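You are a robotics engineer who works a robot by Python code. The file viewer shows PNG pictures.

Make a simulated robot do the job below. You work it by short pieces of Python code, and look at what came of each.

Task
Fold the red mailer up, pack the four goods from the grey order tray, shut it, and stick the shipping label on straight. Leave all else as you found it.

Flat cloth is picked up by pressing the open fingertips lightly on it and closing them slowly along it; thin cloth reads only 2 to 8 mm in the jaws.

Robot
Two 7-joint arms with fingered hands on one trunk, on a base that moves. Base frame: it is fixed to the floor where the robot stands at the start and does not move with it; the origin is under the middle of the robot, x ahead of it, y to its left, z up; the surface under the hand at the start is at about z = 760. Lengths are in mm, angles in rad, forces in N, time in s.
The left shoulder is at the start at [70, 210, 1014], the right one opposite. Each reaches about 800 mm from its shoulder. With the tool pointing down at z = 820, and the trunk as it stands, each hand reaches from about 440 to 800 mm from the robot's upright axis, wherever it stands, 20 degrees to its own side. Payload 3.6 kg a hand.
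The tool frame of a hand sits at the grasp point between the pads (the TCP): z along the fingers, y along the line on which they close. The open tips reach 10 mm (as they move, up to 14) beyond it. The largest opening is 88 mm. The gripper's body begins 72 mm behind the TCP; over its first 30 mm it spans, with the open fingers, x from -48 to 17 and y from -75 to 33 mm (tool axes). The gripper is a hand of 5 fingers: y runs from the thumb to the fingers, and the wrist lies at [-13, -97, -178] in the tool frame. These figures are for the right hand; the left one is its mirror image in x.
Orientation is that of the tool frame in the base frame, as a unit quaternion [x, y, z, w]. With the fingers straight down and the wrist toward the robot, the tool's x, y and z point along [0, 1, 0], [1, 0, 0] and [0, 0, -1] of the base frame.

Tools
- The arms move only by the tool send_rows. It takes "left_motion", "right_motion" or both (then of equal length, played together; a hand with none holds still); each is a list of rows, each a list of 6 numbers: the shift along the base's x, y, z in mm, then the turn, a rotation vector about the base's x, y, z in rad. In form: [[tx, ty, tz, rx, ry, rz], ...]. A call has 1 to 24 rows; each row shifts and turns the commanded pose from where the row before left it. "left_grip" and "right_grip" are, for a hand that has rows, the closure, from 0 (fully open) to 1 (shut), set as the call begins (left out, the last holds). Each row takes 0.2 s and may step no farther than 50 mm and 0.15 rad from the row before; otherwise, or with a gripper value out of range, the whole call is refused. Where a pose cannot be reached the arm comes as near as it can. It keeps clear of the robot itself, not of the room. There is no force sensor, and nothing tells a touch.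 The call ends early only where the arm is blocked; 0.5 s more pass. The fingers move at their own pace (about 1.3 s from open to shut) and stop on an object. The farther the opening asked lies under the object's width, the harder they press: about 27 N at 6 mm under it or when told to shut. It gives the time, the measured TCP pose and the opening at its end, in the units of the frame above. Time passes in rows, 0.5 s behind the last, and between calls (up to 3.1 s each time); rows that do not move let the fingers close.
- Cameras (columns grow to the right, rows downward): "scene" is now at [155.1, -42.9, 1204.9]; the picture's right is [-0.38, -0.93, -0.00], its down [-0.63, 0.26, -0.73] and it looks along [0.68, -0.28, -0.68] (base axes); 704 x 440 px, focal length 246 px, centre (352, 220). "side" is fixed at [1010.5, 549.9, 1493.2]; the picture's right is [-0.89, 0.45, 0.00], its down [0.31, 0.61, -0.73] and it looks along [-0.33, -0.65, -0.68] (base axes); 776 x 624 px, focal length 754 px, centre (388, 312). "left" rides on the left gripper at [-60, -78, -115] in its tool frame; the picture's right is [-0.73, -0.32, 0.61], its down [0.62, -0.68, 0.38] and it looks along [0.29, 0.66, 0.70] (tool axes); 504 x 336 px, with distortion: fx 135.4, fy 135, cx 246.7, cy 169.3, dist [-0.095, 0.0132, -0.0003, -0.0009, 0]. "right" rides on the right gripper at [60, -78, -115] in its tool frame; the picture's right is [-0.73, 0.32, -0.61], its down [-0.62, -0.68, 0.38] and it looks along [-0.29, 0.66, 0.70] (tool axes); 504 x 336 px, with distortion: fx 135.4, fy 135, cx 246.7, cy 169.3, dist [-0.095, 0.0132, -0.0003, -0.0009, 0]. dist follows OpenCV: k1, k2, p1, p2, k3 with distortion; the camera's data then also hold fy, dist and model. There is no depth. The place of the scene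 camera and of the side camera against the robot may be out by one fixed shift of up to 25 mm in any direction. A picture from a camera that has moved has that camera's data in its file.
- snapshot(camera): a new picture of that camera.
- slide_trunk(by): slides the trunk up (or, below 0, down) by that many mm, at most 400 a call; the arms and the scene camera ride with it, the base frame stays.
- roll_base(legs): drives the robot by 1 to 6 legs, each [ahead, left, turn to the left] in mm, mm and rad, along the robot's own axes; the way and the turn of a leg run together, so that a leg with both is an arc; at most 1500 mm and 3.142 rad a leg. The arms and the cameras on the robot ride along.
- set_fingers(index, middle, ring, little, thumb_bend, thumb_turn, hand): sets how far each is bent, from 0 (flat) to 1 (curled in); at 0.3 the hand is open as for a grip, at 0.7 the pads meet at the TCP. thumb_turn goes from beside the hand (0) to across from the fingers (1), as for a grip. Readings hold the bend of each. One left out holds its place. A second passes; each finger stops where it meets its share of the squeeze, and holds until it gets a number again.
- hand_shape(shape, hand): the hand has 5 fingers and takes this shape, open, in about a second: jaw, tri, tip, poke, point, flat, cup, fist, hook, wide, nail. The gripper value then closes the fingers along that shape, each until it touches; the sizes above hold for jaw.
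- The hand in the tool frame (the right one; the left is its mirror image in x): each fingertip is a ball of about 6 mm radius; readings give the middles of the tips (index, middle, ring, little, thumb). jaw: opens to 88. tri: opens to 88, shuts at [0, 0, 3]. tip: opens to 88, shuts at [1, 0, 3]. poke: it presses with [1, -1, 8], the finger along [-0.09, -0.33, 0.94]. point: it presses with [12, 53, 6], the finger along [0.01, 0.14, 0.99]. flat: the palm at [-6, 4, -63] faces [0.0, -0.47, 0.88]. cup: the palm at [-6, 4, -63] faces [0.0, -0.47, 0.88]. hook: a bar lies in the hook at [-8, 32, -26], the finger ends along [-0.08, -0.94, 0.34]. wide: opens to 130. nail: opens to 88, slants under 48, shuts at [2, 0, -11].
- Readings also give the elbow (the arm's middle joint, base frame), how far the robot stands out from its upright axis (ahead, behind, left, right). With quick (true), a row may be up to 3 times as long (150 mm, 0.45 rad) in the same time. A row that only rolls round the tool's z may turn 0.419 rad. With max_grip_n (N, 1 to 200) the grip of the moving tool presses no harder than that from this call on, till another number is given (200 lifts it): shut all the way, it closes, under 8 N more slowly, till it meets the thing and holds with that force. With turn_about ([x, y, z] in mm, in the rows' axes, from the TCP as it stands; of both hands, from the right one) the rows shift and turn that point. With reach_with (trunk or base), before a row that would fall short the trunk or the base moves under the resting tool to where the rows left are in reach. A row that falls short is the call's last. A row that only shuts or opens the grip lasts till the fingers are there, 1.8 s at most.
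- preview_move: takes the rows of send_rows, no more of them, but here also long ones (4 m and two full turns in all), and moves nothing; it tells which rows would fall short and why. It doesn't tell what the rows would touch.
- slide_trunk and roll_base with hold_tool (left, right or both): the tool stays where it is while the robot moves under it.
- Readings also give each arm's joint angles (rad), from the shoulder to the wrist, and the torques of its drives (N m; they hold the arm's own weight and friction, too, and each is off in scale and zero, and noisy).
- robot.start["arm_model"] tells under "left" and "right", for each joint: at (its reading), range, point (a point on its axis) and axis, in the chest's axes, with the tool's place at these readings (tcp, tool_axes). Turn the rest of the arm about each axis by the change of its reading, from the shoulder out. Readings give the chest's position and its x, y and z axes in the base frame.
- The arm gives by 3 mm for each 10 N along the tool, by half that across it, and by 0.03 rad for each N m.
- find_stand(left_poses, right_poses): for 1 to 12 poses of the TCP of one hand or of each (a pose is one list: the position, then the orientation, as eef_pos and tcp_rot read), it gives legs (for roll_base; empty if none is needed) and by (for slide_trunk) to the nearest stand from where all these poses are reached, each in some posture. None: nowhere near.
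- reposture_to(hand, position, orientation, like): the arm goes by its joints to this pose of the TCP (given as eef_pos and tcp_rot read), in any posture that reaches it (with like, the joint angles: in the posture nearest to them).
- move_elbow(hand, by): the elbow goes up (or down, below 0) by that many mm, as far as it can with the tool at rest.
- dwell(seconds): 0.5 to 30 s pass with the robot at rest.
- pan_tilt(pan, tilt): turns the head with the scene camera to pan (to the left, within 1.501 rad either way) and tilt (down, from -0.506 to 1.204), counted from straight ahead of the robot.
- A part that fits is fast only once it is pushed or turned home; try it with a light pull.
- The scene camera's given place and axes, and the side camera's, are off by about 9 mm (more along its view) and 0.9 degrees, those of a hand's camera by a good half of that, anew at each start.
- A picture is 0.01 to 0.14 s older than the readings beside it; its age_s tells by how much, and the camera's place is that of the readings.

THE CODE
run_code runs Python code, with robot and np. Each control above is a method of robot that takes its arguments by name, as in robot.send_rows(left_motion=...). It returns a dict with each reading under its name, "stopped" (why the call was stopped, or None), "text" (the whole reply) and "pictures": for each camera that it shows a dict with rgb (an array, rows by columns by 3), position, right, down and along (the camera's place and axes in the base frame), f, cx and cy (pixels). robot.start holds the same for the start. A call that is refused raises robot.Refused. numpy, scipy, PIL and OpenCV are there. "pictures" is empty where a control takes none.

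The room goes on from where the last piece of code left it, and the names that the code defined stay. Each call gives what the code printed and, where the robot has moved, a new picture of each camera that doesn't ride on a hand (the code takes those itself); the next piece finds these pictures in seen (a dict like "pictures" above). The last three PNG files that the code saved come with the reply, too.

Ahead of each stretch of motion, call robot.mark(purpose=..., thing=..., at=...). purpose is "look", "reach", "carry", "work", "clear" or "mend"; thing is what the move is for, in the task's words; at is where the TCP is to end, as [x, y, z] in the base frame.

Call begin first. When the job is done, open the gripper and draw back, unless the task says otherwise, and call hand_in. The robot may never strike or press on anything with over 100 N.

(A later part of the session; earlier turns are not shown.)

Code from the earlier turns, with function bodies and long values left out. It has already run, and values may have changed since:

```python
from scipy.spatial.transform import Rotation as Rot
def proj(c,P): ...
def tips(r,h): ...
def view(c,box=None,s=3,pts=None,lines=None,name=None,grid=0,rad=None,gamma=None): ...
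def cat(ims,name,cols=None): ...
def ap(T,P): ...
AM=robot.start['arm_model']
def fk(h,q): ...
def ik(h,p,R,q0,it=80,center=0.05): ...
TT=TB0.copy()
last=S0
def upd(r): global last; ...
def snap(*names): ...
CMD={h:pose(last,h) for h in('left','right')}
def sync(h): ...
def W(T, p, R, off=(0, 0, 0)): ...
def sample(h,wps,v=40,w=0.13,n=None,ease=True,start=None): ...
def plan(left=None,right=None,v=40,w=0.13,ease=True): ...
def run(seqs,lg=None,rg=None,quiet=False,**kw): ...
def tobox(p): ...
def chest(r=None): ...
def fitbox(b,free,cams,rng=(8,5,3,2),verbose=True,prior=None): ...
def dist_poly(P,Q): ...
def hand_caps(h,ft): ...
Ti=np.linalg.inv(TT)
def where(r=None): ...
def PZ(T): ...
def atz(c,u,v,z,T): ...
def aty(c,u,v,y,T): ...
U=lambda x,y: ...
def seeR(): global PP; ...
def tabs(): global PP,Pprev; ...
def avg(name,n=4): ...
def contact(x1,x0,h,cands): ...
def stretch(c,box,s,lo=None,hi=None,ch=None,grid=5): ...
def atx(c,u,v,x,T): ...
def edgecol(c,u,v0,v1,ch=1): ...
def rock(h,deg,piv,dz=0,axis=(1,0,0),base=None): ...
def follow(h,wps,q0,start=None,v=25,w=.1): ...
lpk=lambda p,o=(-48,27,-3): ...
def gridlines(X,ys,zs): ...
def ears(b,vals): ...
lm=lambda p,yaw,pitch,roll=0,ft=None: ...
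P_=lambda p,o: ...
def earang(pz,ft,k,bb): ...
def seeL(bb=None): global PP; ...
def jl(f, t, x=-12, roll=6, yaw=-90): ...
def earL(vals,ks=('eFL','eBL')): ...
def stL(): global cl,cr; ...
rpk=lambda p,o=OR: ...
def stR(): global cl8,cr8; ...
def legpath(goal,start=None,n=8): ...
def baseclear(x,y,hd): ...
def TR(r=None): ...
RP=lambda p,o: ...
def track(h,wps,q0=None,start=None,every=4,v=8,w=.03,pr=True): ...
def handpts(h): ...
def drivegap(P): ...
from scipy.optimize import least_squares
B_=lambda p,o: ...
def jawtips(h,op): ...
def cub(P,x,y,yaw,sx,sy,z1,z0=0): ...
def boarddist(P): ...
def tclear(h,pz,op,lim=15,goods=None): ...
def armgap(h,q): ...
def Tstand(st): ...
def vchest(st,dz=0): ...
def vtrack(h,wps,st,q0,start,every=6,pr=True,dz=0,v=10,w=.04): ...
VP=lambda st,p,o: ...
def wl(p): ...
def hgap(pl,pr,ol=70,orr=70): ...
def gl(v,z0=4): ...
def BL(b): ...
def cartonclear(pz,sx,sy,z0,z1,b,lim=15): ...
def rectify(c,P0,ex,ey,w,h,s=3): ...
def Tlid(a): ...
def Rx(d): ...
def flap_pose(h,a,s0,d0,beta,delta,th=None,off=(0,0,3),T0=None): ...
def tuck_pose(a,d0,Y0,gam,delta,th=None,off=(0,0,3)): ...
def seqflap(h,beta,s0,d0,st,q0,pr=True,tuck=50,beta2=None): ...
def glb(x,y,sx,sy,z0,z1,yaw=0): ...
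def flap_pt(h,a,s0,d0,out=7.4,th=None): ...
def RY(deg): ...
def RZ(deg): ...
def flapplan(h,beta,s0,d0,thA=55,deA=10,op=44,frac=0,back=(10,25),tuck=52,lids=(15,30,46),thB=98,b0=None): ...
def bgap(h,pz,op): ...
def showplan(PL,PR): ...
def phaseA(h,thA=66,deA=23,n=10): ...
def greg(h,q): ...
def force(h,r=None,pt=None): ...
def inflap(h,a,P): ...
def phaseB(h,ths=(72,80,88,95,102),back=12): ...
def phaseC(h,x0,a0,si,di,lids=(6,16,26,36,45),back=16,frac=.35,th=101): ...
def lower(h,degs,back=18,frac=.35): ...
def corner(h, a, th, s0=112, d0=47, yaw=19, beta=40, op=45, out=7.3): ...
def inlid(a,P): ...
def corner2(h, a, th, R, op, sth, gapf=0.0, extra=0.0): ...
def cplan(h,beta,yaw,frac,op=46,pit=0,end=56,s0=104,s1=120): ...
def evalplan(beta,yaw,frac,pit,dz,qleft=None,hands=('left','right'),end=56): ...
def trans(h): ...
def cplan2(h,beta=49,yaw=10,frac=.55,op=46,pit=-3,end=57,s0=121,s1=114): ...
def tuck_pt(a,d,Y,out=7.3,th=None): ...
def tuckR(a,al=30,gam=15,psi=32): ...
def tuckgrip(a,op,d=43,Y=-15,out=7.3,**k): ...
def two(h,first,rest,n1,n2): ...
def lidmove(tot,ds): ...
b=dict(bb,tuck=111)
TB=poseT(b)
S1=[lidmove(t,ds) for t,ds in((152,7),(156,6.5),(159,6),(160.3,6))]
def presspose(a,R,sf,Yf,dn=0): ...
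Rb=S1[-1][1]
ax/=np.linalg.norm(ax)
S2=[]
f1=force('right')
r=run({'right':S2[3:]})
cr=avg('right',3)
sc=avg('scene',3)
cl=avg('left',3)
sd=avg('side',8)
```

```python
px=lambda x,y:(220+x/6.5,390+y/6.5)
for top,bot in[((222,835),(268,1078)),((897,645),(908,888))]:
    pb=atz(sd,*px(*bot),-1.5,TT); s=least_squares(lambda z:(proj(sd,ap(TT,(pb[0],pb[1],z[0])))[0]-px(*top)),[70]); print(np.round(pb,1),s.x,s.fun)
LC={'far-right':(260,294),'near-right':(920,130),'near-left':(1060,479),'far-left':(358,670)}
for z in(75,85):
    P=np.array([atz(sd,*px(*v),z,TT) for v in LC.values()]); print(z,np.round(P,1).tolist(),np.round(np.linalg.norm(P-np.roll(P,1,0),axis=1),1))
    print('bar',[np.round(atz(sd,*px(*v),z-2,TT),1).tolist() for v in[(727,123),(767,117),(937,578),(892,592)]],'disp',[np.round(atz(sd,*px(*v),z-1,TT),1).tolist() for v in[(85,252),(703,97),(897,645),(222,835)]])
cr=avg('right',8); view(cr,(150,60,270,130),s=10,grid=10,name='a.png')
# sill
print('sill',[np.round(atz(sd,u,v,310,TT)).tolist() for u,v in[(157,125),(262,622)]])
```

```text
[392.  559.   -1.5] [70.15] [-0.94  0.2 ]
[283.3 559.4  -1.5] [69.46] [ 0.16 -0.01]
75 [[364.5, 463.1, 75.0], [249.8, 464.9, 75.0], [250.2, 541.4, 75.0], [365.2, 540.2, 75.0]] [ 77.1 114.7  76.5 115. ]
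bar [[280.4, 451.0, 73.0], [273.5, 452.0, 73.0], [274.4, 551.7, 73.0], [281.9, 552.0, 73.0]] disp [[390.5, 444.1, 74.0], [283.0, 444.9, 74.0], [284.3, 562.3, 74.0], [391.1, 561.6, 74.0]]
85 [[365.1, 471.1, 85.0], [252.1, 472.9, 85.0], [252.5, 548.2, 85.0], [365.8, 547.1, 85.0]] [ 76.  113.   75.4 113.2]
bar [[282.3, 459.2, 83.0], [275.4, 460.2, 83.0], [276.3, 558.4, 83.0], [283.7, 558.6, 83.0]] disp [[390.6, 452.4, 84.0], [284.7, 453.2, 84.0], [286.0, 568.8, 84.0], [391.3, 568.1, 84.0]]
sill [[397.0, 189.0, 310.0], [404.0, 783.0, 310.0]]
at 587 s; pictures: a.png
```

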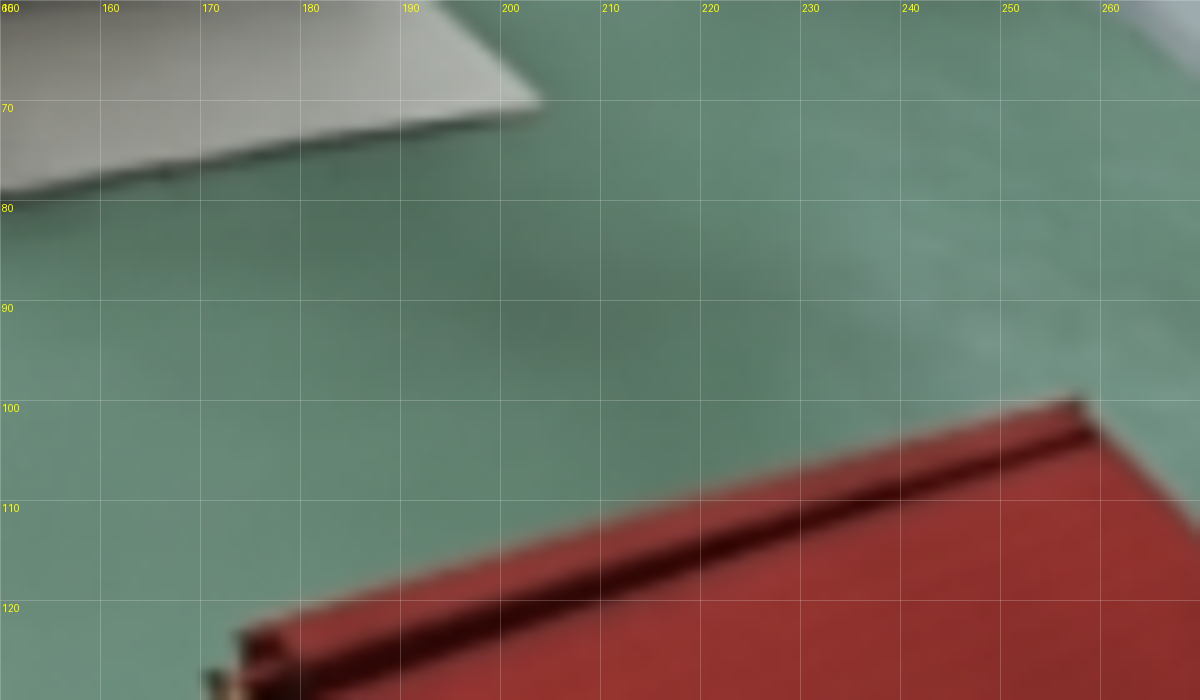

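```python
print('strut',[np.round(atz(sd,u,v,0,TT)).tolist() for u,v in[(470,404),(594,374),(570,586),(714,538),(438,361)]])
ap1=least_squares(lambda x:proj(sd,ap(TT,(-80+.572*x[0]+3,x[1],x[0])))[0]-[537,271],[190,430]).x; print('apex Z,Y',ap1)
STRUT=np.array([[-75,430,0],[105,430,0],[-80+.572*ap1[0],430,ap1[0]]]); BASEPL=np.array([[-78,358,2],[116,358,2],[116,780,2],[-78,780,2.]])
def labR(psi,al,roll=0):
    # y up (fingers on top), z pointing along heading psi and al below the horizontal
    return RZ(psi)@Rot.from_euler('y',al,degrees=True).as_matrix()@Rot.from_euler('x',roll,degrees=True).as_matrix()@np.array([[0,0,1.],[1,0,0],[0,1,0]])
def lclear(pz,op,h='right',lim=30,ft=None):
    N,P,Rr=hand_caps(h,jawtips(h,op) if ft is None else ft); P=ap(Ti,pz[0]+P@pz[1].T); out=[]
    D={'board':boarddist(P),'strut':dist_poly(P,STRUT),'bench':P[:,2]-2,'disp':cub(P,337,503,0,110,119,73),'bar':cub(P,277.5,501.5,0,8,100,73,66),'box':cub(P,b['x']-3,b['y'],b['yaw'],176,254,82)}
    for k,d in D.items():
        d=d-Rr; j=d.argmin()
        if d[j]<lim: out.append(f'{k}:{N[j]} {d[j]:.0f}')
    return ' | '.join(out)
def armclear(h,q,C):
    pts=ap(Ti,ap(C,fk(h,q)[2])); L=np.vstack([np.linspace(pts[3],pts[5],12),np.linspace(pts[1],pts[3],8)])
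    return f"elb {np.round(pts[3])} board {(boarddist(L)-55).min():.0f} box {(cub(L,b['x']-3,b['y'],b['yaw'],176,254,82)-55).min():.0f}"
for psi,al in[(60,35),(70,35)]:
    x=W(TT,(260,483,74),labR(psi,al),(0,0,3)); print(psi,al,lclear(x,30))
    for st_,dz in[((-495,330,30),0),((-500,330,40),0),((-505,300,50),0),((-495,350,25),-100),((-500,280,35),-80)]:
        s0=VP(st_,(470,-150,160),(30,30,5)); pre=(x[0]-TT[:3,:3]@[np.cos(np.radians(psi))*70,np.sin(np.radians(psi))*70,-15],x[1])
        q,ep,mg,m6=vtrack('right',[pre,x],st_,[1.3,1.1,-1.7,2.25,.3,-.7,1.6],s0,pr=False,dz=dz,v=20,w=.06); print('  ',st_,dz,round(baseclear(*st_)),np.round(q,2),ep,mg,m6,armclear('right',q,vchest(st_,dz)))
```

```text
strut [[101.0, 439.0, 0.0], [-73.0, 445.0, 0.0], [101.0, 695.0, 0.0], [-73.0, 696.0, -0.0], [111.0, 357.0, -0.0]]
apex Z,Y [200.16 439.45]
60 35 disp:middle 12 | bar:middle 11
   (-495, 330, 30) 0 17 [ 0.76  0.26 -0.01  0.51 -1.03  0.81  1.14] 0.0 0.28 0.03 elb [-93. 228. 208.] board 43 box 92
   (-500, 330, 40) 0 22 [ 1.16  0.98 -1.93  1.18 -1.47 -0.74  3.  ] 27.0 0.0 0.3 elb [-22. 144. 317.] board 62 box 104
   (-505, 300, 50) 0 33 [ 0.75  1.14 -1.39  1.22 -1.62 -0.65  3.  ] 19.7 0.0 0.38 elb [-22. 133. 295.] board 64 box 96
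   (-495, 350, 25) -100 19 [ 0.84  0.53 -0.7   0.94 -0.53  0.47  1.36] 0.0 0.16 0.04 elb [-83. 157. 136.] board 80 box 2
   (-500, 280, 35) -80 21 [ 0.67  0.44 -0.26  0.95 -1.    0.5   1.52] 0.0 0.16 0.02 elb [-87. 160. 122.] board 80 box -11
70 35 disp:middle 13 | bar:middle 11
   (-495, 330, 30) 0 17 [ 0.86  0.32 -0.21  0.35 -0.89  1.    1.13] 22.9 0.02 0.05 elb [-74. 227. 232.] board 49 box 100
   (-500, 330, 40) 0 22 [ 1.23  1.02 -2.    1.23 -1.54 -0.74  3.  ] 44.1 0.0 0.16 elb [-21. 134. 330.] board 66 box 106
   (-505, 300, 50) 0 33 [ 1.2   1.16 -2.03  1.28 -1.49 -0.81  3.  ] 34.7 0.0 0.29 elb [ -5. 148. 338.] board 58 box 115
   (-495, 350, 25) -100 19 [ 1.07  0.51 -1.1   0.61 -0.12  0.78  1.19] 0.0 0.16 0.03 elb [-58. 181. 179.] board 83 box 49
   (-500, 280, 35) -80 21 [ 0.88  0.53 -0.61  0.66 -0.53  0.73  1.28] 0.0 0.17 0.03 elb [-55. 165. 167.] board 93 box 33
at 587 s; pictures: none, as the robot has not moved
```

```python
def vpose(st,p,R): return W(Tstand(st),np.array(p,float),R)
C0=chest(); Ci=np.linalg.inv(C0)
xt=vpose(tuple(where()),(480,-130,150),labR(38,33))
for q0 in([1.0,0.9,-1.3,2.1,0.2,.5,1.3],[1.4,0.9,-1.7,2.1,0.2,.5,1.3]):
    q,ep,er,mg,pts=ik('right',ap(Ci,xt[0]),Ci[:3,:3]@xt[1],np.array(q0),it=60,center=0.0); print('travel',np.round(q,2),round(ep,1),round(mg,2))
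qT=q
for psi,al in[(60,35),(66,35)]:
    x=W(TT,(260,483,74),labR(psi,al),(0,0,3)); print(psi,al,lclear(x,30,lim=60))
    for st_,dz in[((-503,330,36),0),((-505,330,42),0),((-505,290,45),0),((-503,370,36),0)]:
        s0=vpose(st_,(480,-130,150),labR(38,33)); pre=(x[0]-TT[:3,:3]@[np.cos(np.radians(psi))*70,np.sin(np.radians(psi))*70,-15],x[1])
        q,ep,mg,m6=vtrack('right',[pre,x],st_,qT,s0,pr=False,dz=dz,v=20,w=.06); print('  ',st_,dz,round(baseclear(*st_)),np.round(ap(Ti,s0[0])),np.round(q,2),ep,mg,m6,armclear('right',q,vchest(st_,dz)))
xp=W(TB,(-47,-40,98),labR(60,38),(0,0,3))
for st_ in[(-507,34,-3.4),(-540,60,-3),(-520,120,10),(-520,200,20)]:
    s0=vpose(st_,(480,-130,150),labR(38,33)); q,ep,mg,m6=vtrack('right',[xp],st_,qT,s0,pr=False,v=20,w=.06); print('place',st_,np.round(q,2),ep,mg,m6,armclear('right',q,vchest(st_)))
```

```text
travel [-0.07  0.81 -0.42  2.08  0.32  0.05  0.36] 0.0 0.43
travel [-0.06  0.82 -0.43  2.08  0.49  0.06  0.2 ] 0.0 0.43
60 35 strut:cam 51 | bench:wristj 46 | disp:middle 12 | bar:middle 11
   (-503, 330, 36) 0 24 [-38. 507. 150.] [ 0.8   0.64 -1.    0.66  0.3   0.67  0.75] 0.0 0.48 0.09 elb [-64. 185. 233.] board 63 box 84
   (-505, 330, 42) 0 28 [-61. 555. 150.] [ 0.64  0.79 -0.83  0.8   0.31  0.63  0.73] 0.0 0.47 0.09 elb [-60. 174. 229.] board 69 box 77
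   (-505, 290, 45) 0 29 [-74. 537. 150.] [ 0.63  0.78 -0.8   0.8   0.34  0.59  0.68] 0.0 0.47 0.09 elb [-54. 161. 227.] board 75 box 71
   (-503, 370, 36) 0 24 [-38. 547. 150.] [ 0.73  0.73 -0.94  0.73  0.27  0.69  0.79] 0.0 0.47 0.09 elb [-68. 194. 232.] board 59 box 87
66 35 bench:wristj 46 | disp:middle 13 | bar:middle 11
   (-503, 330, 36) 0 24 [-38. 507. 150.] [ 0.92  0.52 -1.1   0.3   0.19  0.94  0.91] 0.0 0.26 0.1 elb [-58. 233. 244.] board 47 box 104
   (-505, 330, 42) 0 28 [-61. 555. 150.] [ 0.74  0.75 -0.93  0.6   0.2   0.82  0.87] 0.0 0.47 0.1 elb [-51. 198. 237.] board 66 box 89
   (-505, 290, 45) 0 29 [-74. 537. 150.] [ 0.74  0.74 -0.91  0.6   0.23  0.77  0.84] 0.0 0.47 0.09 elb [-46. 184. 236.] board 75 box 83
   (-503, 370, 36) 0 24 [-38. 547. 150.] [ 0.84  0.65 -1.04  0.46  0.16  0.92  0.92] 0.0 0.43 0.1 elb [-59. 228. 241.] board 50 box 101
place (-507, 34, -3.4) [ 0.36  0.9  -1.06  1.98  0.42  0.2   0.32] 0.0 0.44 0.08 elb [-373. -411.  213.] board 526 box 62
place (-540, 60, -3) [ 0.5   0.94 -1.14  1.87  0.4   0.29  0.45] 0.0 0.46 0.09 elb [-383. -392.  232.] board 526 box 62
place (-520, 120, 10) [-0.34  1.25 -0.42  1.99  0.53  0.53  0.32] 0.0 0.43 0.12 elb [-372. -359.  292.] board 526 box 62
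place (-520, 200, 20) [-1.15  1.05  0.41  1.86  0.25  0.81  0.61] 0.0 0.0 0.1 elb [-398. -269.  322.] board 513 box 62
at 587 s; pictures: none, as the robot has not moved
```

```python
def holdsim(h,x,q,P,pr=True):
    for i,st_ in enumerate(P):
        C=vchest(st_); Ci=np.linalg.inv(C); q,ep,er,mg,pts=ik(h,ap(Ci,x[0]),Ci[:3,:3]@x[1],np.array(q,float),it=15,center=0.0)
        if pr and (i%5==0 or i==len(P)-1): print('   ',np.round(st_),np.round(q,2),round(ep,1),round(mg,2),armclear(h,q,C))
    return q
st=tuple(where()); stL=(-505,315,42); leg,PP=legpath(stL,n=26); print(leg,[round(baseclear(*p)) for p in PP[::5]])
p,R=CMD['right']; up=(p+[0,0,45],R)
for tgt,psi,al in[((115,215,165),50,25),((100,170,170),45,25)]:
    x1=W(TT,tgt,labR(psi,al)); print(tgt,lclear(x1,30,lim=80))
    q,ep,mg,m6=vtrack('right',[up,x1],st,last['right_joint angles'],CMD['right'],every=6,v=12,w=.05); print(ep,mg,m6)
    q=holdsim('right',x1,q,PP)
    x=W(TT,(260,483,74),labR(60,35),(0,0,3)); pre=(x[0]-TT[:3,:3]@[35,61,-15],x[1])
    print(vtrack('right',[pre,x],stL,q,x1,pr=False))
```

```text
[97.83482474075693, 271.2962502356532, 0.7923794804054256] [58, 36, 13, 4, 9, 27]
(115, 215, 165) box:wristj 20
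0 [-71.  -6. 105.] ep  0 mg 0.37 [ 1.46  0.63 -1.88  2.15  0.81 -0.92  1.48] elb [-136. -373.  366.]
6 [-47.  19. 142.] ep  0 mg 0.37 [ 1.49  0.6  -1.82  2.14  0.73 -0.91  1.5 ] elb [-130. -365.  375.]
12 [ -3.  69. 147.] ep  0 mg 0.50 [ 1.37  0.51 -1.77  2.01  0.35 -0.8   1.55] elb [-125. -341.  341.]
18 [ 42. 118. 153.] ep  0 mg 0.71 [ 1.2   0.41 -1.66  1.8  -0.06 -0.64  1.61] elb [-127. -311.  294.]
24 [ 86. 167. 159.] ep  0 mg 0.64 [ 0.95  0.24 -1.41  1.48 -0.61 -0.36  1.72] elb [-149. -261.  230.]
30 [131. 216. 165.] ep  0 mg 0.06 [ 0.56 -0.34 -0.4   0.95 -1.17  0.45  1.17] elb [-228. -105.  176.]
0.0 0.06 0.02
    [-508.   34.   -3.] [ 0.56 -0.34 -0.4   0.95 -1.17  0.45  1.17] 0.0 0.06 elb [-266.  -78.  176.] board 251 box 15
    [-489.   89.    6.] [ 0.39  0.03 -0.45  1.41 -1.24  0.32  1.5 ] 0.0 0.43 elb [-257.  -96.  129.] board 251 box 5
    [-480.  145.   15.] [ 0.19  0.3  -0.29  1.69 -1.2   0.29  1.61] 0.0 0.7 elb [-254.  -99.  118.] board 251 box -1
    [-479.  203.   24.] [-0.07  0.42  0.05  1.84 -1.06  0.38  1.57] 0.0 0.67 elb [-269.  -72.  122.] board 251 box 2
    [-488.  260.   33.] [-0.31  0.42  0.45  1.87 -0.9   0.55  1.52] 0.0 0.65 elb [-287.  -25.  134.] board 251 box 8
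    [-505.  315.   42.] [-0.47  0.39  0.8   1.77 -0.76  0.75  1.48] 0.0 0.66 elb [-297.   33.  149.] board 251 box 14
(array([ 0.52,  0.44,  0.12,  0.78, -0.99,  0.74,  1.26]), np.float64(0.0), np.float64(0.67), np.float64(0.64))
(100, 170, 170) box:wristj 25
0 [-71.  -6. 105.] ep  0 mg 0.37 [ 1.47  0.63 -1.88  2.15  0.81 -0.92  1.48] elb [-136. -373.  367.]
6 [-47.  15. 142.] ep  0 mg 0.36 [ 1.49  0.61 -1.83  2.16  0.71 -0.91  1.51] elb [-132. -369.  375.]
12 [ -4.  56. 150.] ep  0 mg 0.46 [ 1.37  0.55 -1.77  2.06  0.31 -0.83  1.58] elb [-129. -352.  341.]
18 [ 39.  96. 157.] ep  0 mg 0.63 [ 1.2   0.47 -1.67  1.88 -0.13 -0.7   1.65] elb [-133. -328.  295.]
24 [ 83. 136. 164.] ep  0 mg 0.73 [ 0.97  0.33 -1.47  1.6  -0.7  -0.47  1.82] elb [-151. -288.  236.]
29 [119. 170. 170.] ep  0 mg 0.41 [ 0.83  0.13 -1.25  1.24 -1.78 -0.34  2.59] elb [-169. -229.  201.]
0.0 0.33 0.25
    [-508.   34.   -3.] [ 0.83  0.13 -1.25  1.24 -1.78 -0.34  2.59] 0.0 0.41 elb [-216. -207.  201.] board 287 box 20
    [-489.   89.    6.] [ 0.62  0.48 -1.04  1.61 -1.61 -0.3   2.35] 0.0 0.65 elb [-209. -216.  181.] board 287 box 20
    [-480.  145.   15.] [ 0.44  0.86 -0.93  1.84 -1.61 -0.43  2.45] 0.0 0.55 elb [-194. -220.  213.] board 287 box 20
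    [-479.  203.   24.] [ 0.22  1.25 -0.87  1.95 -1.66 -0.71  2.69] 0.0 0.32 elb [-172. -202.  293.] board 287 box 20
    [-488.  260.   33.] [-0.01  1.62 -0.96  1.94 -1.62 -1.15  2.91] 0.0 0.1 elb [-130. -126.  393.] board 287 box 20
    [-505.  315.   42.] [ 0.35  1.77 -1.61  1.88 -1.58 -1.41  3.  ] 20.5 0.0 elb [-113.  -28.  433.] board 273 box 18
(array([ 0.98,  0.99, -1.63,  1.16, -1.59, -0.64,  3.  ]), np.float64(22.7), np.float64(0.0), np.float64(0.64))
at 587 s; pictures: none, as the robot has not moved
```

```python
LIM=np.array(AM['right']['range'])
def ikz(h,x,C,ez,q0):
    Ci=np.linalg.inv(C); p,R=ap(Ci,x[0]),Ci[:3,:3]@x[1]
    def f(q):
        pp,RR,pts,_=fk(h,q); return np.r_[pp-p,200*Rot.from_matrix(RR@R.T).as_rotvec(),.3*(ap(Ti,ap(C,pts[3]))[2]-ez)]
    s=least_squares(f,np.clip(q0,LIM[:,0]+.01,LIM[:,1]-.01),bounds=(LIM[:,0],LIM[:,1])); return s.x,np.linalg.norm(s.fun[:6])
stL=(-506,312,42); stM=(-545,150,16)
l1,P1=legpath(stM); l2,P2=legpath(stL,start=stM); print([round(baseclear(*p)) for p in np.vstack([P1,P2])])
x=W(TT,(260,483,74),labR(60,35),(0,0,3)); pre=(x[0]-TT[:3,:3]@[35,61,-15],x[1])
for tp,psi,al,ez in[((425,-390,185),18,22,330),((440,-370,190),15,25,330)]:
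    xt=vpose(st,tp,labR(psi,al)); qT,e=ikz('right',xt,chest(),ez,[1.0,1.2,-1.5,1.8,0.,.6,1.3]); print(np.round(qT,2),e,armclear('right',qT,chest()))
    print([lclear(vpose(p,tp,labR(psi,al)),30,lim=70) for p in np.vstack([P1[::3],P2[1::2]])])
    print(np.round(ap(Ti,vpose(stL,tp,labR(psi,al))[0])))
    q,ep,mg,m6=vtrack('right',[pre,x],stL,qT,vpose(stL,tp,labR(psi,al)),every=8); print(ep,mg,m6,armclear('right',q,vchest(stL)))
    q0=vtrack('right',[up],st,last['right_joint angles'],CMD['right'],pr=False)[0]; C=chest()
    for s_ in np.linspace(0,1,7):
        qq=q0+(qT-q0)*s_; pp,RR,_,_=fk('right',qq); xx=(ap(C,pp),C[:3,:3]@RR); print('    ',np.round(ap(Ti,xx[0])),lclear(xx,53,lim=60))
```

```text
[58, 66, 67, 67, 67, 69, 72, 77, 77, 63, 51, 42, 35, 30, 28, 29]
[ 1.73  1.76 -2.57  1.95  1.21  1.   -0.05] 3.2679253295112876 elb [-503. -482.  372.] board 694 box 328
['', '', '', 'box:cam 59', 'box:wristj 29', 'box:wristj 29', 'board:index 43 | box:wristj 29']
[ 71. 307. 185.]
0 [ 87. 310. 181.] ep  0 mg 0.00 [ 1.69  1.69 -2.56  1.91  1.28  1.06 -0.07] elb [-83. -50. 377.]
8 [140. 355. 146.] ep  0 mg 0.00 [ 1.6   1.37 -2.56  1.68  1.5   1.12 -0.05] elb [-24.  25. 382.]
16 [193. 401. 111.] ep  0 mg 0.04 [ 1.49  1.11 -2.52  1.38  1.64  1.1   0.09] elb [  3.  97. 367.]
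24 [238. 457.  84.] ep  0 mg 0.09 [ 1.35  0.86 -2.48  1.01  1.71  1.04  0.28] elb [  7. 170. 334.]
28 [255. 491.  76.] ep  0 mg 0.11 [ 1.26  0.71 -2.45  0.76  1.73  1.01  0.4 ] elb [ -3. 208. 307.]
0.0 0.0 1.01 elb [-19. 217. 307.] board 50 box 117
     [-102.    8.  139.] box:middle 39
     [-87. -37. 126.] box:ring 27
     [-73. -88. 125.] box:thumb 30
     [ -61. -147.  133.] box:middle 52
     [ -57. -216.  149.] 
     [ -69. -296.  168.] 
     [-107. -381.  187.] 
[ 1.78  1.76 -2.57  2.05  1.37  0.88 -0.22] 3.325370070632561 elb [-500. -482.  371.] board 694 box 301
['', '', '', 'box:wristj 57', 'box:wristj 45', 'box:wristj 45', 'board:index 18 | box:wristj 46']
[ 69. 331. 190.]
0 [ 83. 333. 185.] ep  0 mg 0.00 [ 1.73  1.68 -2.56  2.01  1.42  0.95 -0.23] elb [-80. -47. 377.]
8 [140. 372. 147.] ep  0 mg 0.00 [ 1.63  1.35 -2.56  1.72  1.59  1.06 -0.12] elb [-21.  30. 384.]
16 [198. 410. 109.] ep  0 mg 0.04 [ 1.49  1.08 -2.53  1.37  1.67  1.08  0.08] elb [  5. 106. 367.]
24 [242. 465.  82.] ep  0 mg 0.08 [ 1.33  0.82 -2.48  0.96  1.73  1.04  0.3 ] elb [  6. 180. 329.]
27 [255. 491.  76.] ep  0 mg 0.10 [ 1.26  0.71 -2.46  0.76  1.74  1.02  0.4 ] elb [ -2. 209. 308.]
0.0 0.0 0.95 elb [-18. 218. 308.] board 50 box 118
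     [-102.    8.  139.] box:middle 39
     [-95. -37. 127.] box:ring 28
     [-85. -83. 127.] box:ring 32
     [ -73. -134.  138.] box:thumb 49
     [ -64. -197.  155.] 
     [ -66. -274.  175.] 
     [ -91. -362.  192.]
at 587 s; pictures: none, as the robot has not moved
```

```python
tp,psi,al=(415,-400,205),18,24; xt=vpose(st,tp,labR(psi,al))
for ez in(200,240,280):
    qT,e=ikz('right',xt,chest(),ez,[.8,1.2,-1.2,1.8,0.5,.6,.6]); print(ez,np.round(qT,2),round(e,2),armclear('right',qT,chest()))
    q,ep,mg,m6=vtrack('right',[pre,x],stL,qT,vpose(stL,tp,labR(psi,al)),pr=False); print('   ',np.round(q,2),ep,mg,m6,armclear('right',q,vchest(stL)),'| at stand',armclear('right',qT,vchest(stL)))
for ez in(200,240,280):
    q,e=ikz('right',x,vchest(stL),ez,[.8,.7,-1.2,.8,0.5,.6,.6]); print('pick',ez,np.round(q,2),round(e,2),armclear('right',q,vchest(stL)))
print([lclear(vpose(p,tp,labR(psi,al)),30,lim=70) for p in np.vstack([P1[::3],P2[1::2]])])
LT=((440,215,195),(-50,5,-6))
print([ (bgap('left',VP(p,*LT),3)) for p in np.vstack([P1,P2])])
pl,Rl=CMD['left']; WL=[(pl+TB[:3,:3]@[12,8,22],Rl),P_((95,95,135),(-82,6,-4)),RP(*LT)]
print(track('left',WL,pr=False),[ (bgap('left',c,30),lclear(c,30,'left',lim=15)) for c in sample('left',WL)])
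```

```text
200 [ 2.47  2.52 -2.54  2.   -0.35  0.52  1.23] 0.0 elb [-588. -364.  200.] board 694 box 345
    [ 2.97  2.57 -2.57  1.66 -1.29  0.78  1.94] 212.2 0.0 0.52 elb [-204.   57.  154.] board 177 box 29 | at stand elb [-279.  -25.  200.] board 196 box 52
240 [ 2.36  2.4  -2.57  2.    0.    0.49  0.94] 3.29 elb [-594. -392.  234.] board 694 box 348
    [ 2.97  2.57 -2.57  1.66 -1.29  0.78  1.94] 212.2 0.0 0.52 elb [-204.   57.  154.] board 177 box 29 | at stand elb [-263.  -49.  235.] board 198 box 56
280 [ 2.19  2.24 -2.57  2.01  0.45  0.52  0.56] 6.55 elb [-591. -424.  280.] board 694 box 350
    [ 1.26  0.71 -2.45  0.76  1.73  1.01  0.4 ] 0.0 0.0 0.8 elb [-19. 217. 307.] board 50 box 117 | at stand elb [-239.  -69.  280.] board 200 box 60
pick 200 [ 0.56  0.61 -0.36  0.76 -0.35  0.62  1.02] 0.0 elb [-80. 185. 200.] board 64 box 66
pick 240 [ 0.74  0.78 -1.05  0.76  0.54  0.65  0.63] 0.0 elb [-52. 171. 240.] board 71 box 81
pick 280 [ 1.04  0.81 -1.81  0.76  1.23  0.81  0.42] 0.0 elb [-29. 185. 280.] board 65 box 100
['', '', '', '', 'box:wristj 56', 'box:wristj 56', 'board:index 50 | box:wristj 56']
[117, 95, 80, 85, 101, 118, 137, 157, 157, 168, 182, 198, 216, 237, 259, 284]
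(array([ 1.65,  1.35, -1.8 ,  2.13,  1.71, -0.71, -0.15]), np.float64(0.0), np.float64(0.24)) [(156, 'box:index 4'), (131, ''), (107, ''), (86, ''), (75, ''), (82, ''), (103, ''), (117, ''), (117, '')]
at 587 s; pictures: none, as the robot has not moved
```

```python
RT=((440,-400,160),(8,22,4))
WR=[(CMD['right'][0]+TB[:3,:3]@[-3,-5,38],CMD['right'][1]),RP(*RT)]
qT,ep,mg,m6=vtrack('right',WR,st,last['right_joint angles'],CMD['right'],pr=False); print(np.round(qT,2),ep,mg,m6,armclear('right',qT,vchest(stL)))
print([lclear(VP(p,*RT),40,lim=70) for p in np.vstack([P1[::3],P2[1::2]])], np.round(ap(Ti,VP(stL,*RT)[0])))
for back,upz in[(70,15),(100,30)]:
    pre=(x[0]-TT[:3,:3]@[.5*back,.87*back,-upz],x[1]); C=vchest(stL)
    qP,e=ikz('right',pre,C,265,[.8,.8,-1.2,1.1,0.6,.6,.6]); print(np.round(qP,2),round(e,1),armclear('right',qP,C))
    for s_ in np.linspace(0,1,7):
        qq=qT+(qP-qT)*s_; pp,RR,_,_=fk('right',qq); xx=(ap(C,pp),C[:3,:3]@RR); print('    ',np.round(ap(Ti,xx[0])),lclear(xx,40,lim=60),armclear('right',qq,C))
    print(vtrack('right',[x],stL,qP,pre,pr=False))
    print('rows only',vtrack('right',[pre,x],stL,qT,VP(stL,*RT),pr=False))
```

```text
[ 1.53  1.81 -1.95  2.14  0.64 -0.25  0.87] 0.0 0.11 0.25 elb [-143.  -54.  395.] board 141 box 155
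['', '', '', 'box:thumb 59', 'box:thumb 59', '', 'board:index 48'] [ 89. 309. 160.]
[ 0.56  1.06 -1.03  1.16  0.81  0.61  0.41] 0.0 elb [-63.  85. 265.] board 114 box 46
     [ 89. 309. 160.] board:index 48 elb [-143.  -54.  395.] board 141 box 155
     [127. 331. 163.] board:palm 52 elb [-111.  -30.  399.] board 118 box 152
     [158. 361. 163.]  elb [-84.  -4. 390.] board 98 box 146
     [181. 392. 158.] board:cam 47 elb [-64.  23. 370.] board 85 box 138
     [199. 417. 146.] board:cam 51 elb [-53.  48. 341.] board 85 box 119
     [214. 428. 124.]  elb [-52.  69. 305.] board 98 box 87
     [224. 420.  91.] bench:thumb 59 | disp:ring 48 | bar:middle 46 elb [-63.  85. 265.] board 114 box 46
(array([ 0.78,  0.8 , -1.16,  0.76,  0.65,  0.66,  0.58]), np.float64(0.0), np.float64(0.73), np.float64(0.61))
rows only (array([ 1.49,  0.81, -2.57,  1.25, -1.08, -1.01,  3.  ]), np.float64(39.0), np.float64(0.0), np.float64(0.13))
[ 0.31  1.12 -0.72  1.31  0.69  0.55  0.46] 0.0 elb [-82.  51. 265.] board 125 box 37
     [ 89. 309. 160.] board:index 48 elb [-143.  -54.  395.] board 141 box 155
     [123. 333. 168.] board:palm 46 elb [-113.  -32.  401.] board 118 box 157
     [148. 365. 172.] board:palm 47 elb [-87.  -8. 393.] board 95 box 155
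     [166. 397. 169.] board:cam 41 elb [-70.  15. 372.] board 79 box 146
     [180. 417. 159.] board:cam 39 elb [-62.  34. 341.] board 77 box 124
     [195. 419. 138.] board:cam 58 elb [-66.  46. 304.] board 94 box 87
     [209. 394. 106.] box:wristj 59 elb [-82.  51. 265.] board 125 box 37
(array([ 0.72,  0.77, -0.97,  0.76,  0.45,  0.63,  0.66]), np.float64(0.0), np.float64(0.73), np.float64(0.54))
rows only (array([ 1.15,  0.95, -1.93,  1.16, -1.43, -0.74,  3.  ]), np.float64(23.3), np.float64(0.0), np.float64(0.11))
at 587 s; pictures: none, as the robot has not moved
```

```python
WL=[(pl+TB[:3,:3]@[14,8,18],Rl),P_((100,95,135),(-82,6,-4)),RP(*LT)]
robot.mark(purpose='clear',thing='red mailer: hands off the shut lid',at=wl(RP(*RT)[0]))
sq=plan(WL,WR,v=42,w=.14); print([hgap(a,c,30,50) for a,c in zip(sq['left'],sq['right'])])
r=run(sq,lg=1.0,max_grip_n=200)
sc=avg('scene',4); sd=avg('side',4)
bb=fitbox(dict(b,B=90,lid=90,tuck=90,dL=90,dR=90),['x','y','yaw','F'],[sc,sd],rng=(5,3,2),prior={'x':4,'y':4,'yaw':2,'F':3})
cat([view(sc,(260,180,430,300),s=5),view(sd,(360,110,540,270),s=4.4)],'a.png'); cat([view(sc,(260,180,430,300),s=5,lines=BL(bb)),view(sd,(360,110,540,270),s=4.4,lines=BL(bb))],'b.png')
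```

```text
[102, 118, 143, 178, 218, 262, 311, 364, 419, 475, 519, 542]
left tcp(box) [-38.57 212.15 192.99] err [ 1.39  1.41 -2.  ] rot err [ 0.  0. -0.] open 0.0 q [1.639, 1.349, -1.782, 2.122, 1.73, -0.728, -0.173] tau [8.21, -1.18, 6.93, 0.6, 0.2, 0.43, -0.04]
right tcp(box) [ -30.4  -405.2   160.89] err [ 0.61 -1.    0.9 ] rot err [ 0. -0. -0.] open 53.3 q [1.473, 1.812, -1.89, 2.147, 0.613, -0.246, 0.909] tau [3.12, 2.82, 5.13, 0.57, -0.16, 0.53, 0.05]
n [126, 100] med 0.61 {'x': (-37.0, 0.4), 'y': (9.7, 0.7), 'yaw': (-4.1, 0.3), 'F': (90.3, 0.6)}
at 592 s; pictures: scene, side, a.png, b.png
```

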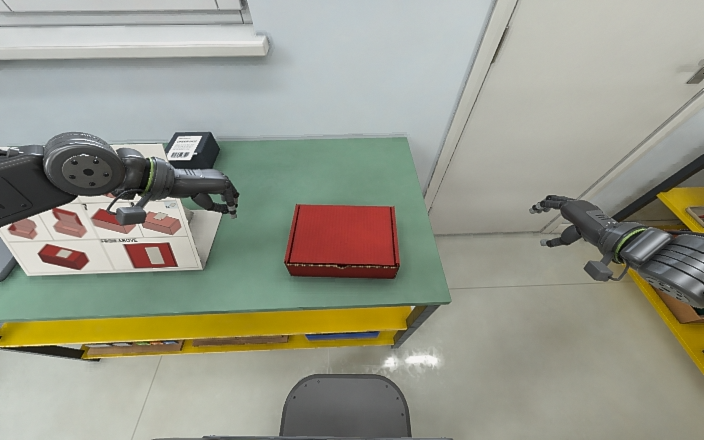

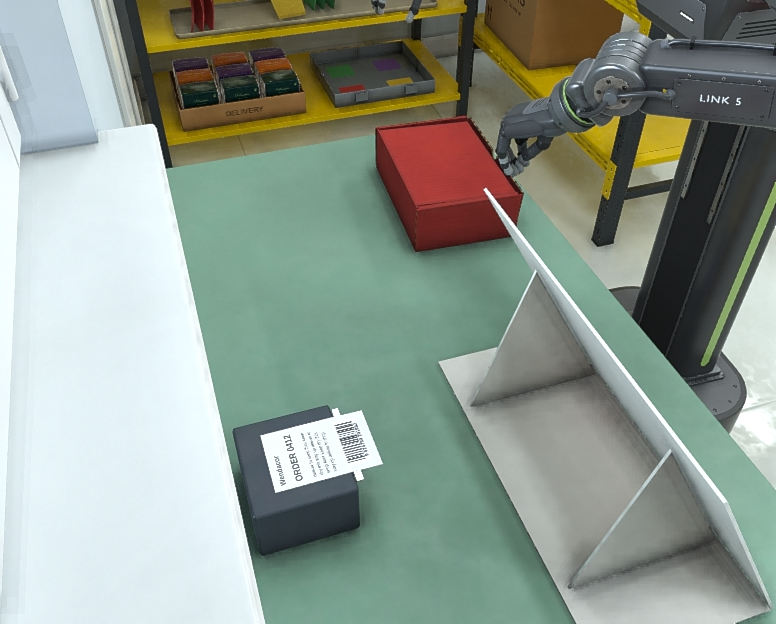

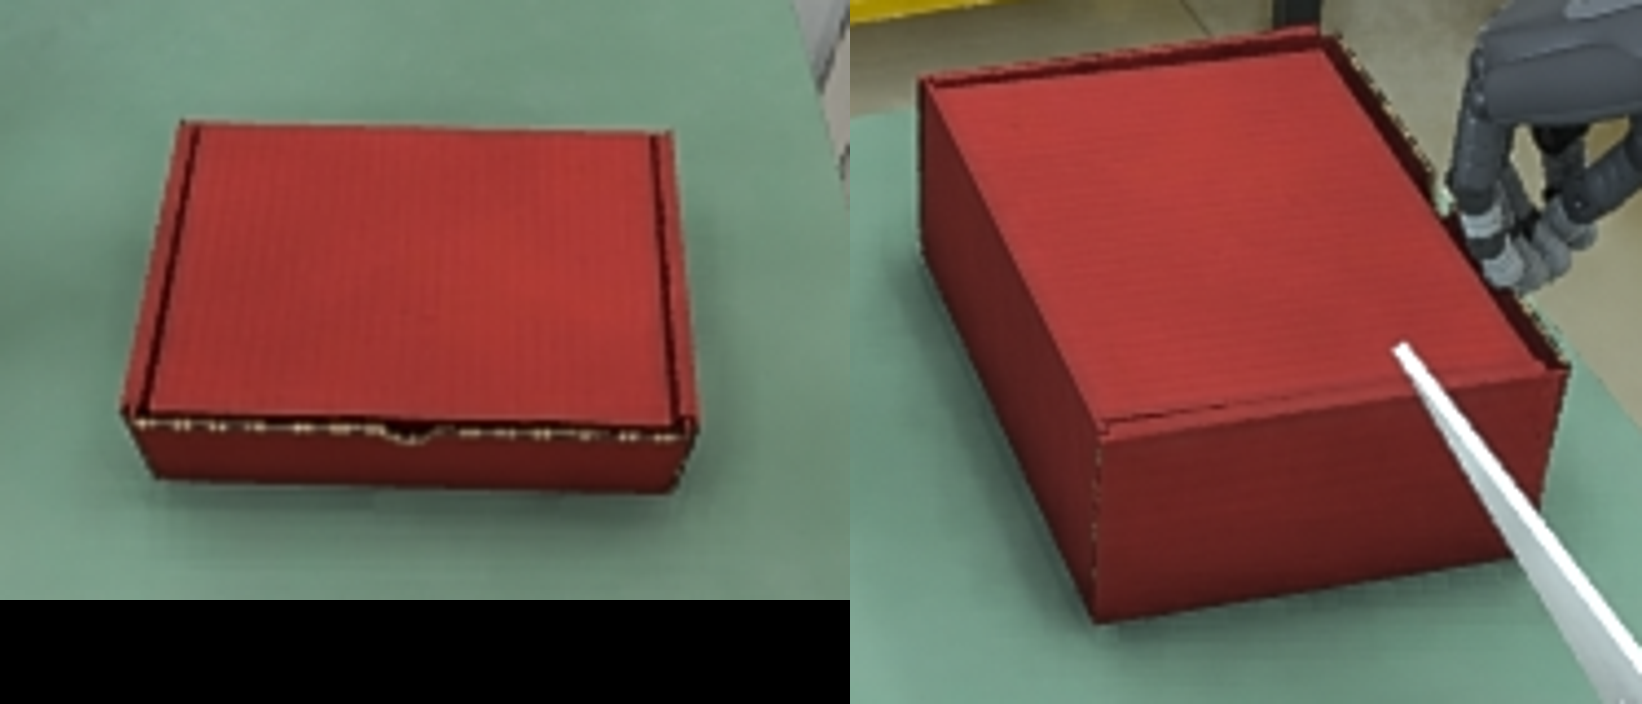

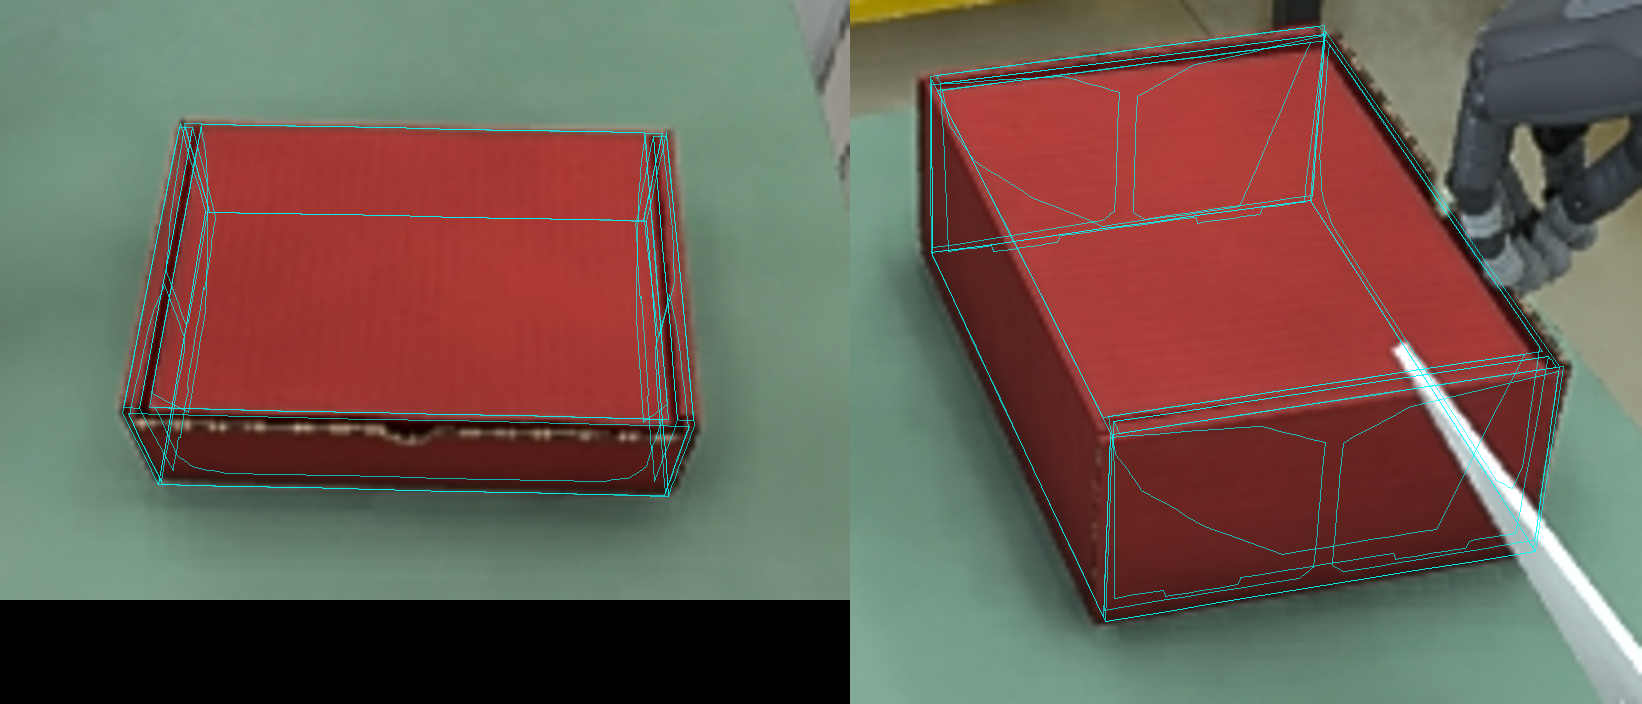

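```python
print(b); print(where()); print(l1, stL, stM)
cs=avg('side',3); cc=avg('scene',3)
view(cs,None,1.5,name='side.png'); view(cc,None,2,name='scene.png')
```

```text
{'x': -31.357870968975092, 'y': 9.51524328556691, 'yaw': -4.229804547171717, 'z': 0, 'rx': 0, 'ry': 0, 'oR': 90, 'iR': 90, 'F': 85, 'eFL': 90, 'eFR': 90, 'eBR': 88, 'B': 93.07450703757276, 'lid': 54.30226109409444, 'dR': 89, 'tuck': 111, 'eBL': 90, 'dL': 89, 'oL': 90, 'iL': 90, 'sR': 90, 'sL': 90}
[-507.6   34.1   -3.4]
[-24.57314866499824, 119.87595440820284, 0.3385938748868999] (-506, 312, 42) (-545, 150, 16)
at 592 s; pictures: side.png, scene.png
```

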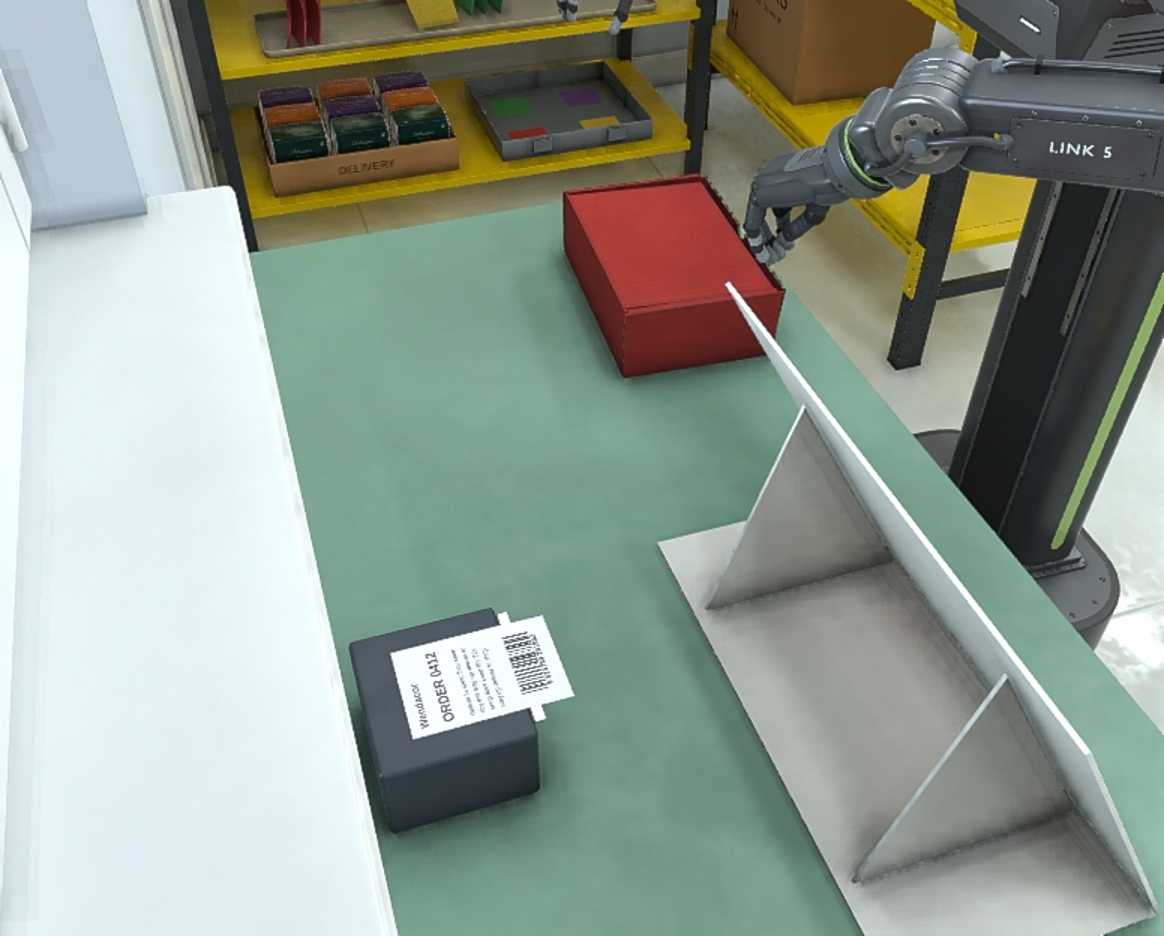

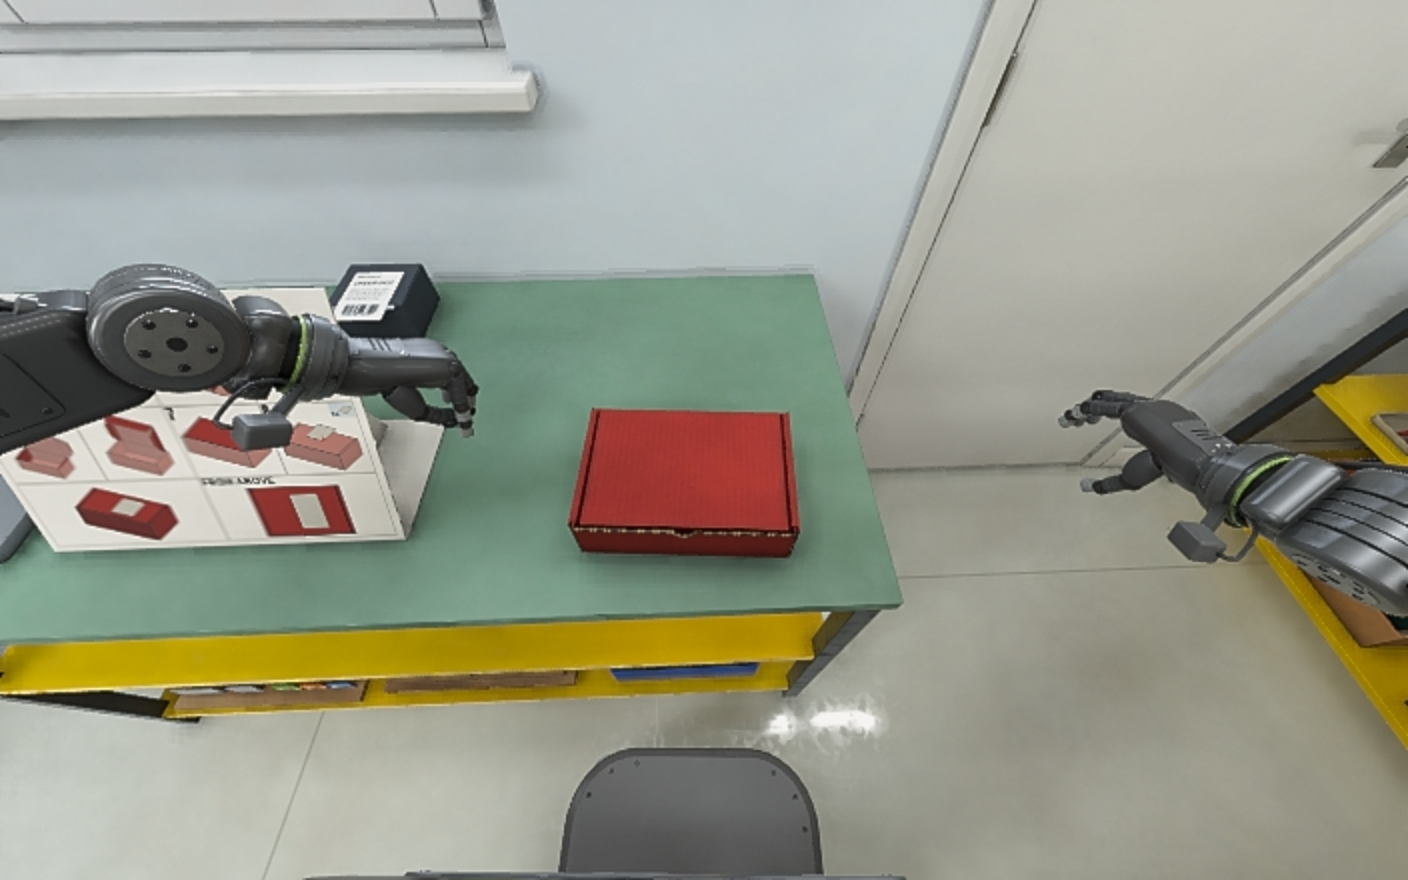

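```python
print(last['text'][-2500:])
la,Pa=legpath(stM); lb,Pb=legpath(stL,start=stM)
print(la,lb)
for P in (Pa,Pb): print([round(baseclear(*p)) for p in P],drivegap(P))
xg=W(TT,(260,483,74),labR(60,35),(0,0,3)); xp=(xg[0]-TT[:3,:3]@np.array([35,61,-15.]),xg[1])
C=vchest(stL)
for x_ in (xp,xg):
    q,e=ikz('right',x_,C,265,np.array([0.56,1.06,-1.03,1.16,0.81,0.61,0.41])); print(np.round(q,2),round(e,1),armclear('right',q,C),lclear(x_,30))
print(LIM)
```

```text
clock: 591.5
left_eef_pos: [446.5, -163.7, 953.2]
left_tcp_rot: [0.968, 0.243, -0.042, 0.054]
left_opening: 0.0
left_shape: jaw
left_bend: [0.71, 0.72, 0.71, 0.71, 0.78, 1.0]
left_fingertips: [[-4.7, -0.5, 3.5], [11.2, -0.4, 2.4], [23.7, 2.5, 0.6], [35.5, 2.9, -10.1], [1.4, 5.3, -1.6]]
left_joint angles: [1.639, 1.349, -1.782, 2.122, 1.73, -0.728, -0.173]
left_joint torques: [8.21, -1.18, 6.93, 0.6, 0.2, 0.43, -0.04]
left_elbow: [238.2, 173.0, 1158.8]
right_eef_pos: [317.6, -767.5, 921.1]
right_tcp_rot: [0.722, 0.663, 0.157, 0.117]
right_opening: 53.3
right_shape: jaw
right_bend: [0.46, 0.46, 0.46, 0.45, 0.45, 1.0]
right_fingertips: [[4.8, 32.4, 2.8], [-8.9, 31.9, 3.2], [-22.8, 32.8, 0.0], [-35.5, 35.4, -10.1], [0.5, -33.0, 3.3]]
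right_joint angles: [1.473, 1.812, -1.89, 2.147, 0.613, -0.246, 0.909]
right_joint torques: [3.12, 2.82, 5.13, 0.57, -0.16, 0.53, 0.05]
right_elbow: [-112.6, -796.3, 1154.9]
left joints allow a turn about the tool's z of: [1.745, -2.967]
right joints allow a turn about the tool's z of: [1.396, 0.0]
trunk travel left (down, up): [-698.0, 242.0]
robot x, y, heading: [-30.2, -283.8, -0.209]
stands out: [496.0, 267.0, 571.0, 578.0]
chest position: [-28.8, -286.7, 1159.1]
chest axes: [[0.9788, -0.2049, -0.0016], [0.2049, 0.9788, 0.0003], [0.0015, -0.0006, 1.0]]
head pan, tilt: [-0.002, 0.949]
[-24.57314866499824, 119.87595440820284, 0.3385938748868999] [113.6217014841895, 123.8406455071852, 0.4537856055185257]
[58, 66, 67, 67, 67, 69, 72, 77] [999, 999, 98, 83, 98, 116, 135, 155]
[77, 63, 51, 42, 35, 30, 28, 29] [155, 166, 180, 196, 215, 236, 259, 284]
[ 0.58  1.07 -1.06  1.17  0.84  0.61  0.4 ] 0.0 elb [-62.  83. 265.] board 114 box 45 
[ 0.94  0.82 -1.55  0.77  1.02  0.74  0.46] 0.0 elb [-36. 175. 265.] board 69 box 92 disp:middle 12 | bar:middle 11
[[-1.15  2.97]
 [-0.4   2.57]
 [-2.57  2.57]
 [ 0.03  2.51]
 [-2.86  2.86]
 [-1.41  1.41]
 [-3.    3.  ]]
at 592 s; pictures: none, as the robot has not moved
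```

```python
robot.mark(purpose='reach',thing='shipping label',at=wl(xg[0]))
r=upd(robot.roll_base(legs=[la,lb])); print(r['stopped'],where(),r['chest position']); sync('left'); sync('right')
print(r['text'][:400])
cr=snap('right')['right']; cl=snap('left')['left']
cat([view(cr,None,1.5),view(cl,None,1.5)],'h.png')
```

```text
None [-506.2  310.1   41.8] [15.0, -10.2, 1160.2]
clock: 594.9
left_eef_pos: [261.4, 413.2, 952.8]
left_tcp_rot: [0.8, 0.597, -0.019, 0.066]
left_opening: 0.0
left_shape: jaw
left_bend: [0.71, 0.72, 0.71, 0.71, 0.77, 1.0]
left_fingertips: [[-5.3, 0.5, 2.7], [9.0, 1.0, 2.8], [23.7, 2.5, 0.6], [35.5, 2.9, -10.1], [-0.3, 7.1, -2.2]]
left_joint angles: [1.639, 1.349, -1.782, 2.122, 1.73, -0.728, -0.173]
left_joint torques: [8.42, -0.51, 7.01, 0.8, 0.
at 595 s; pictures: scene, side, h.png
```

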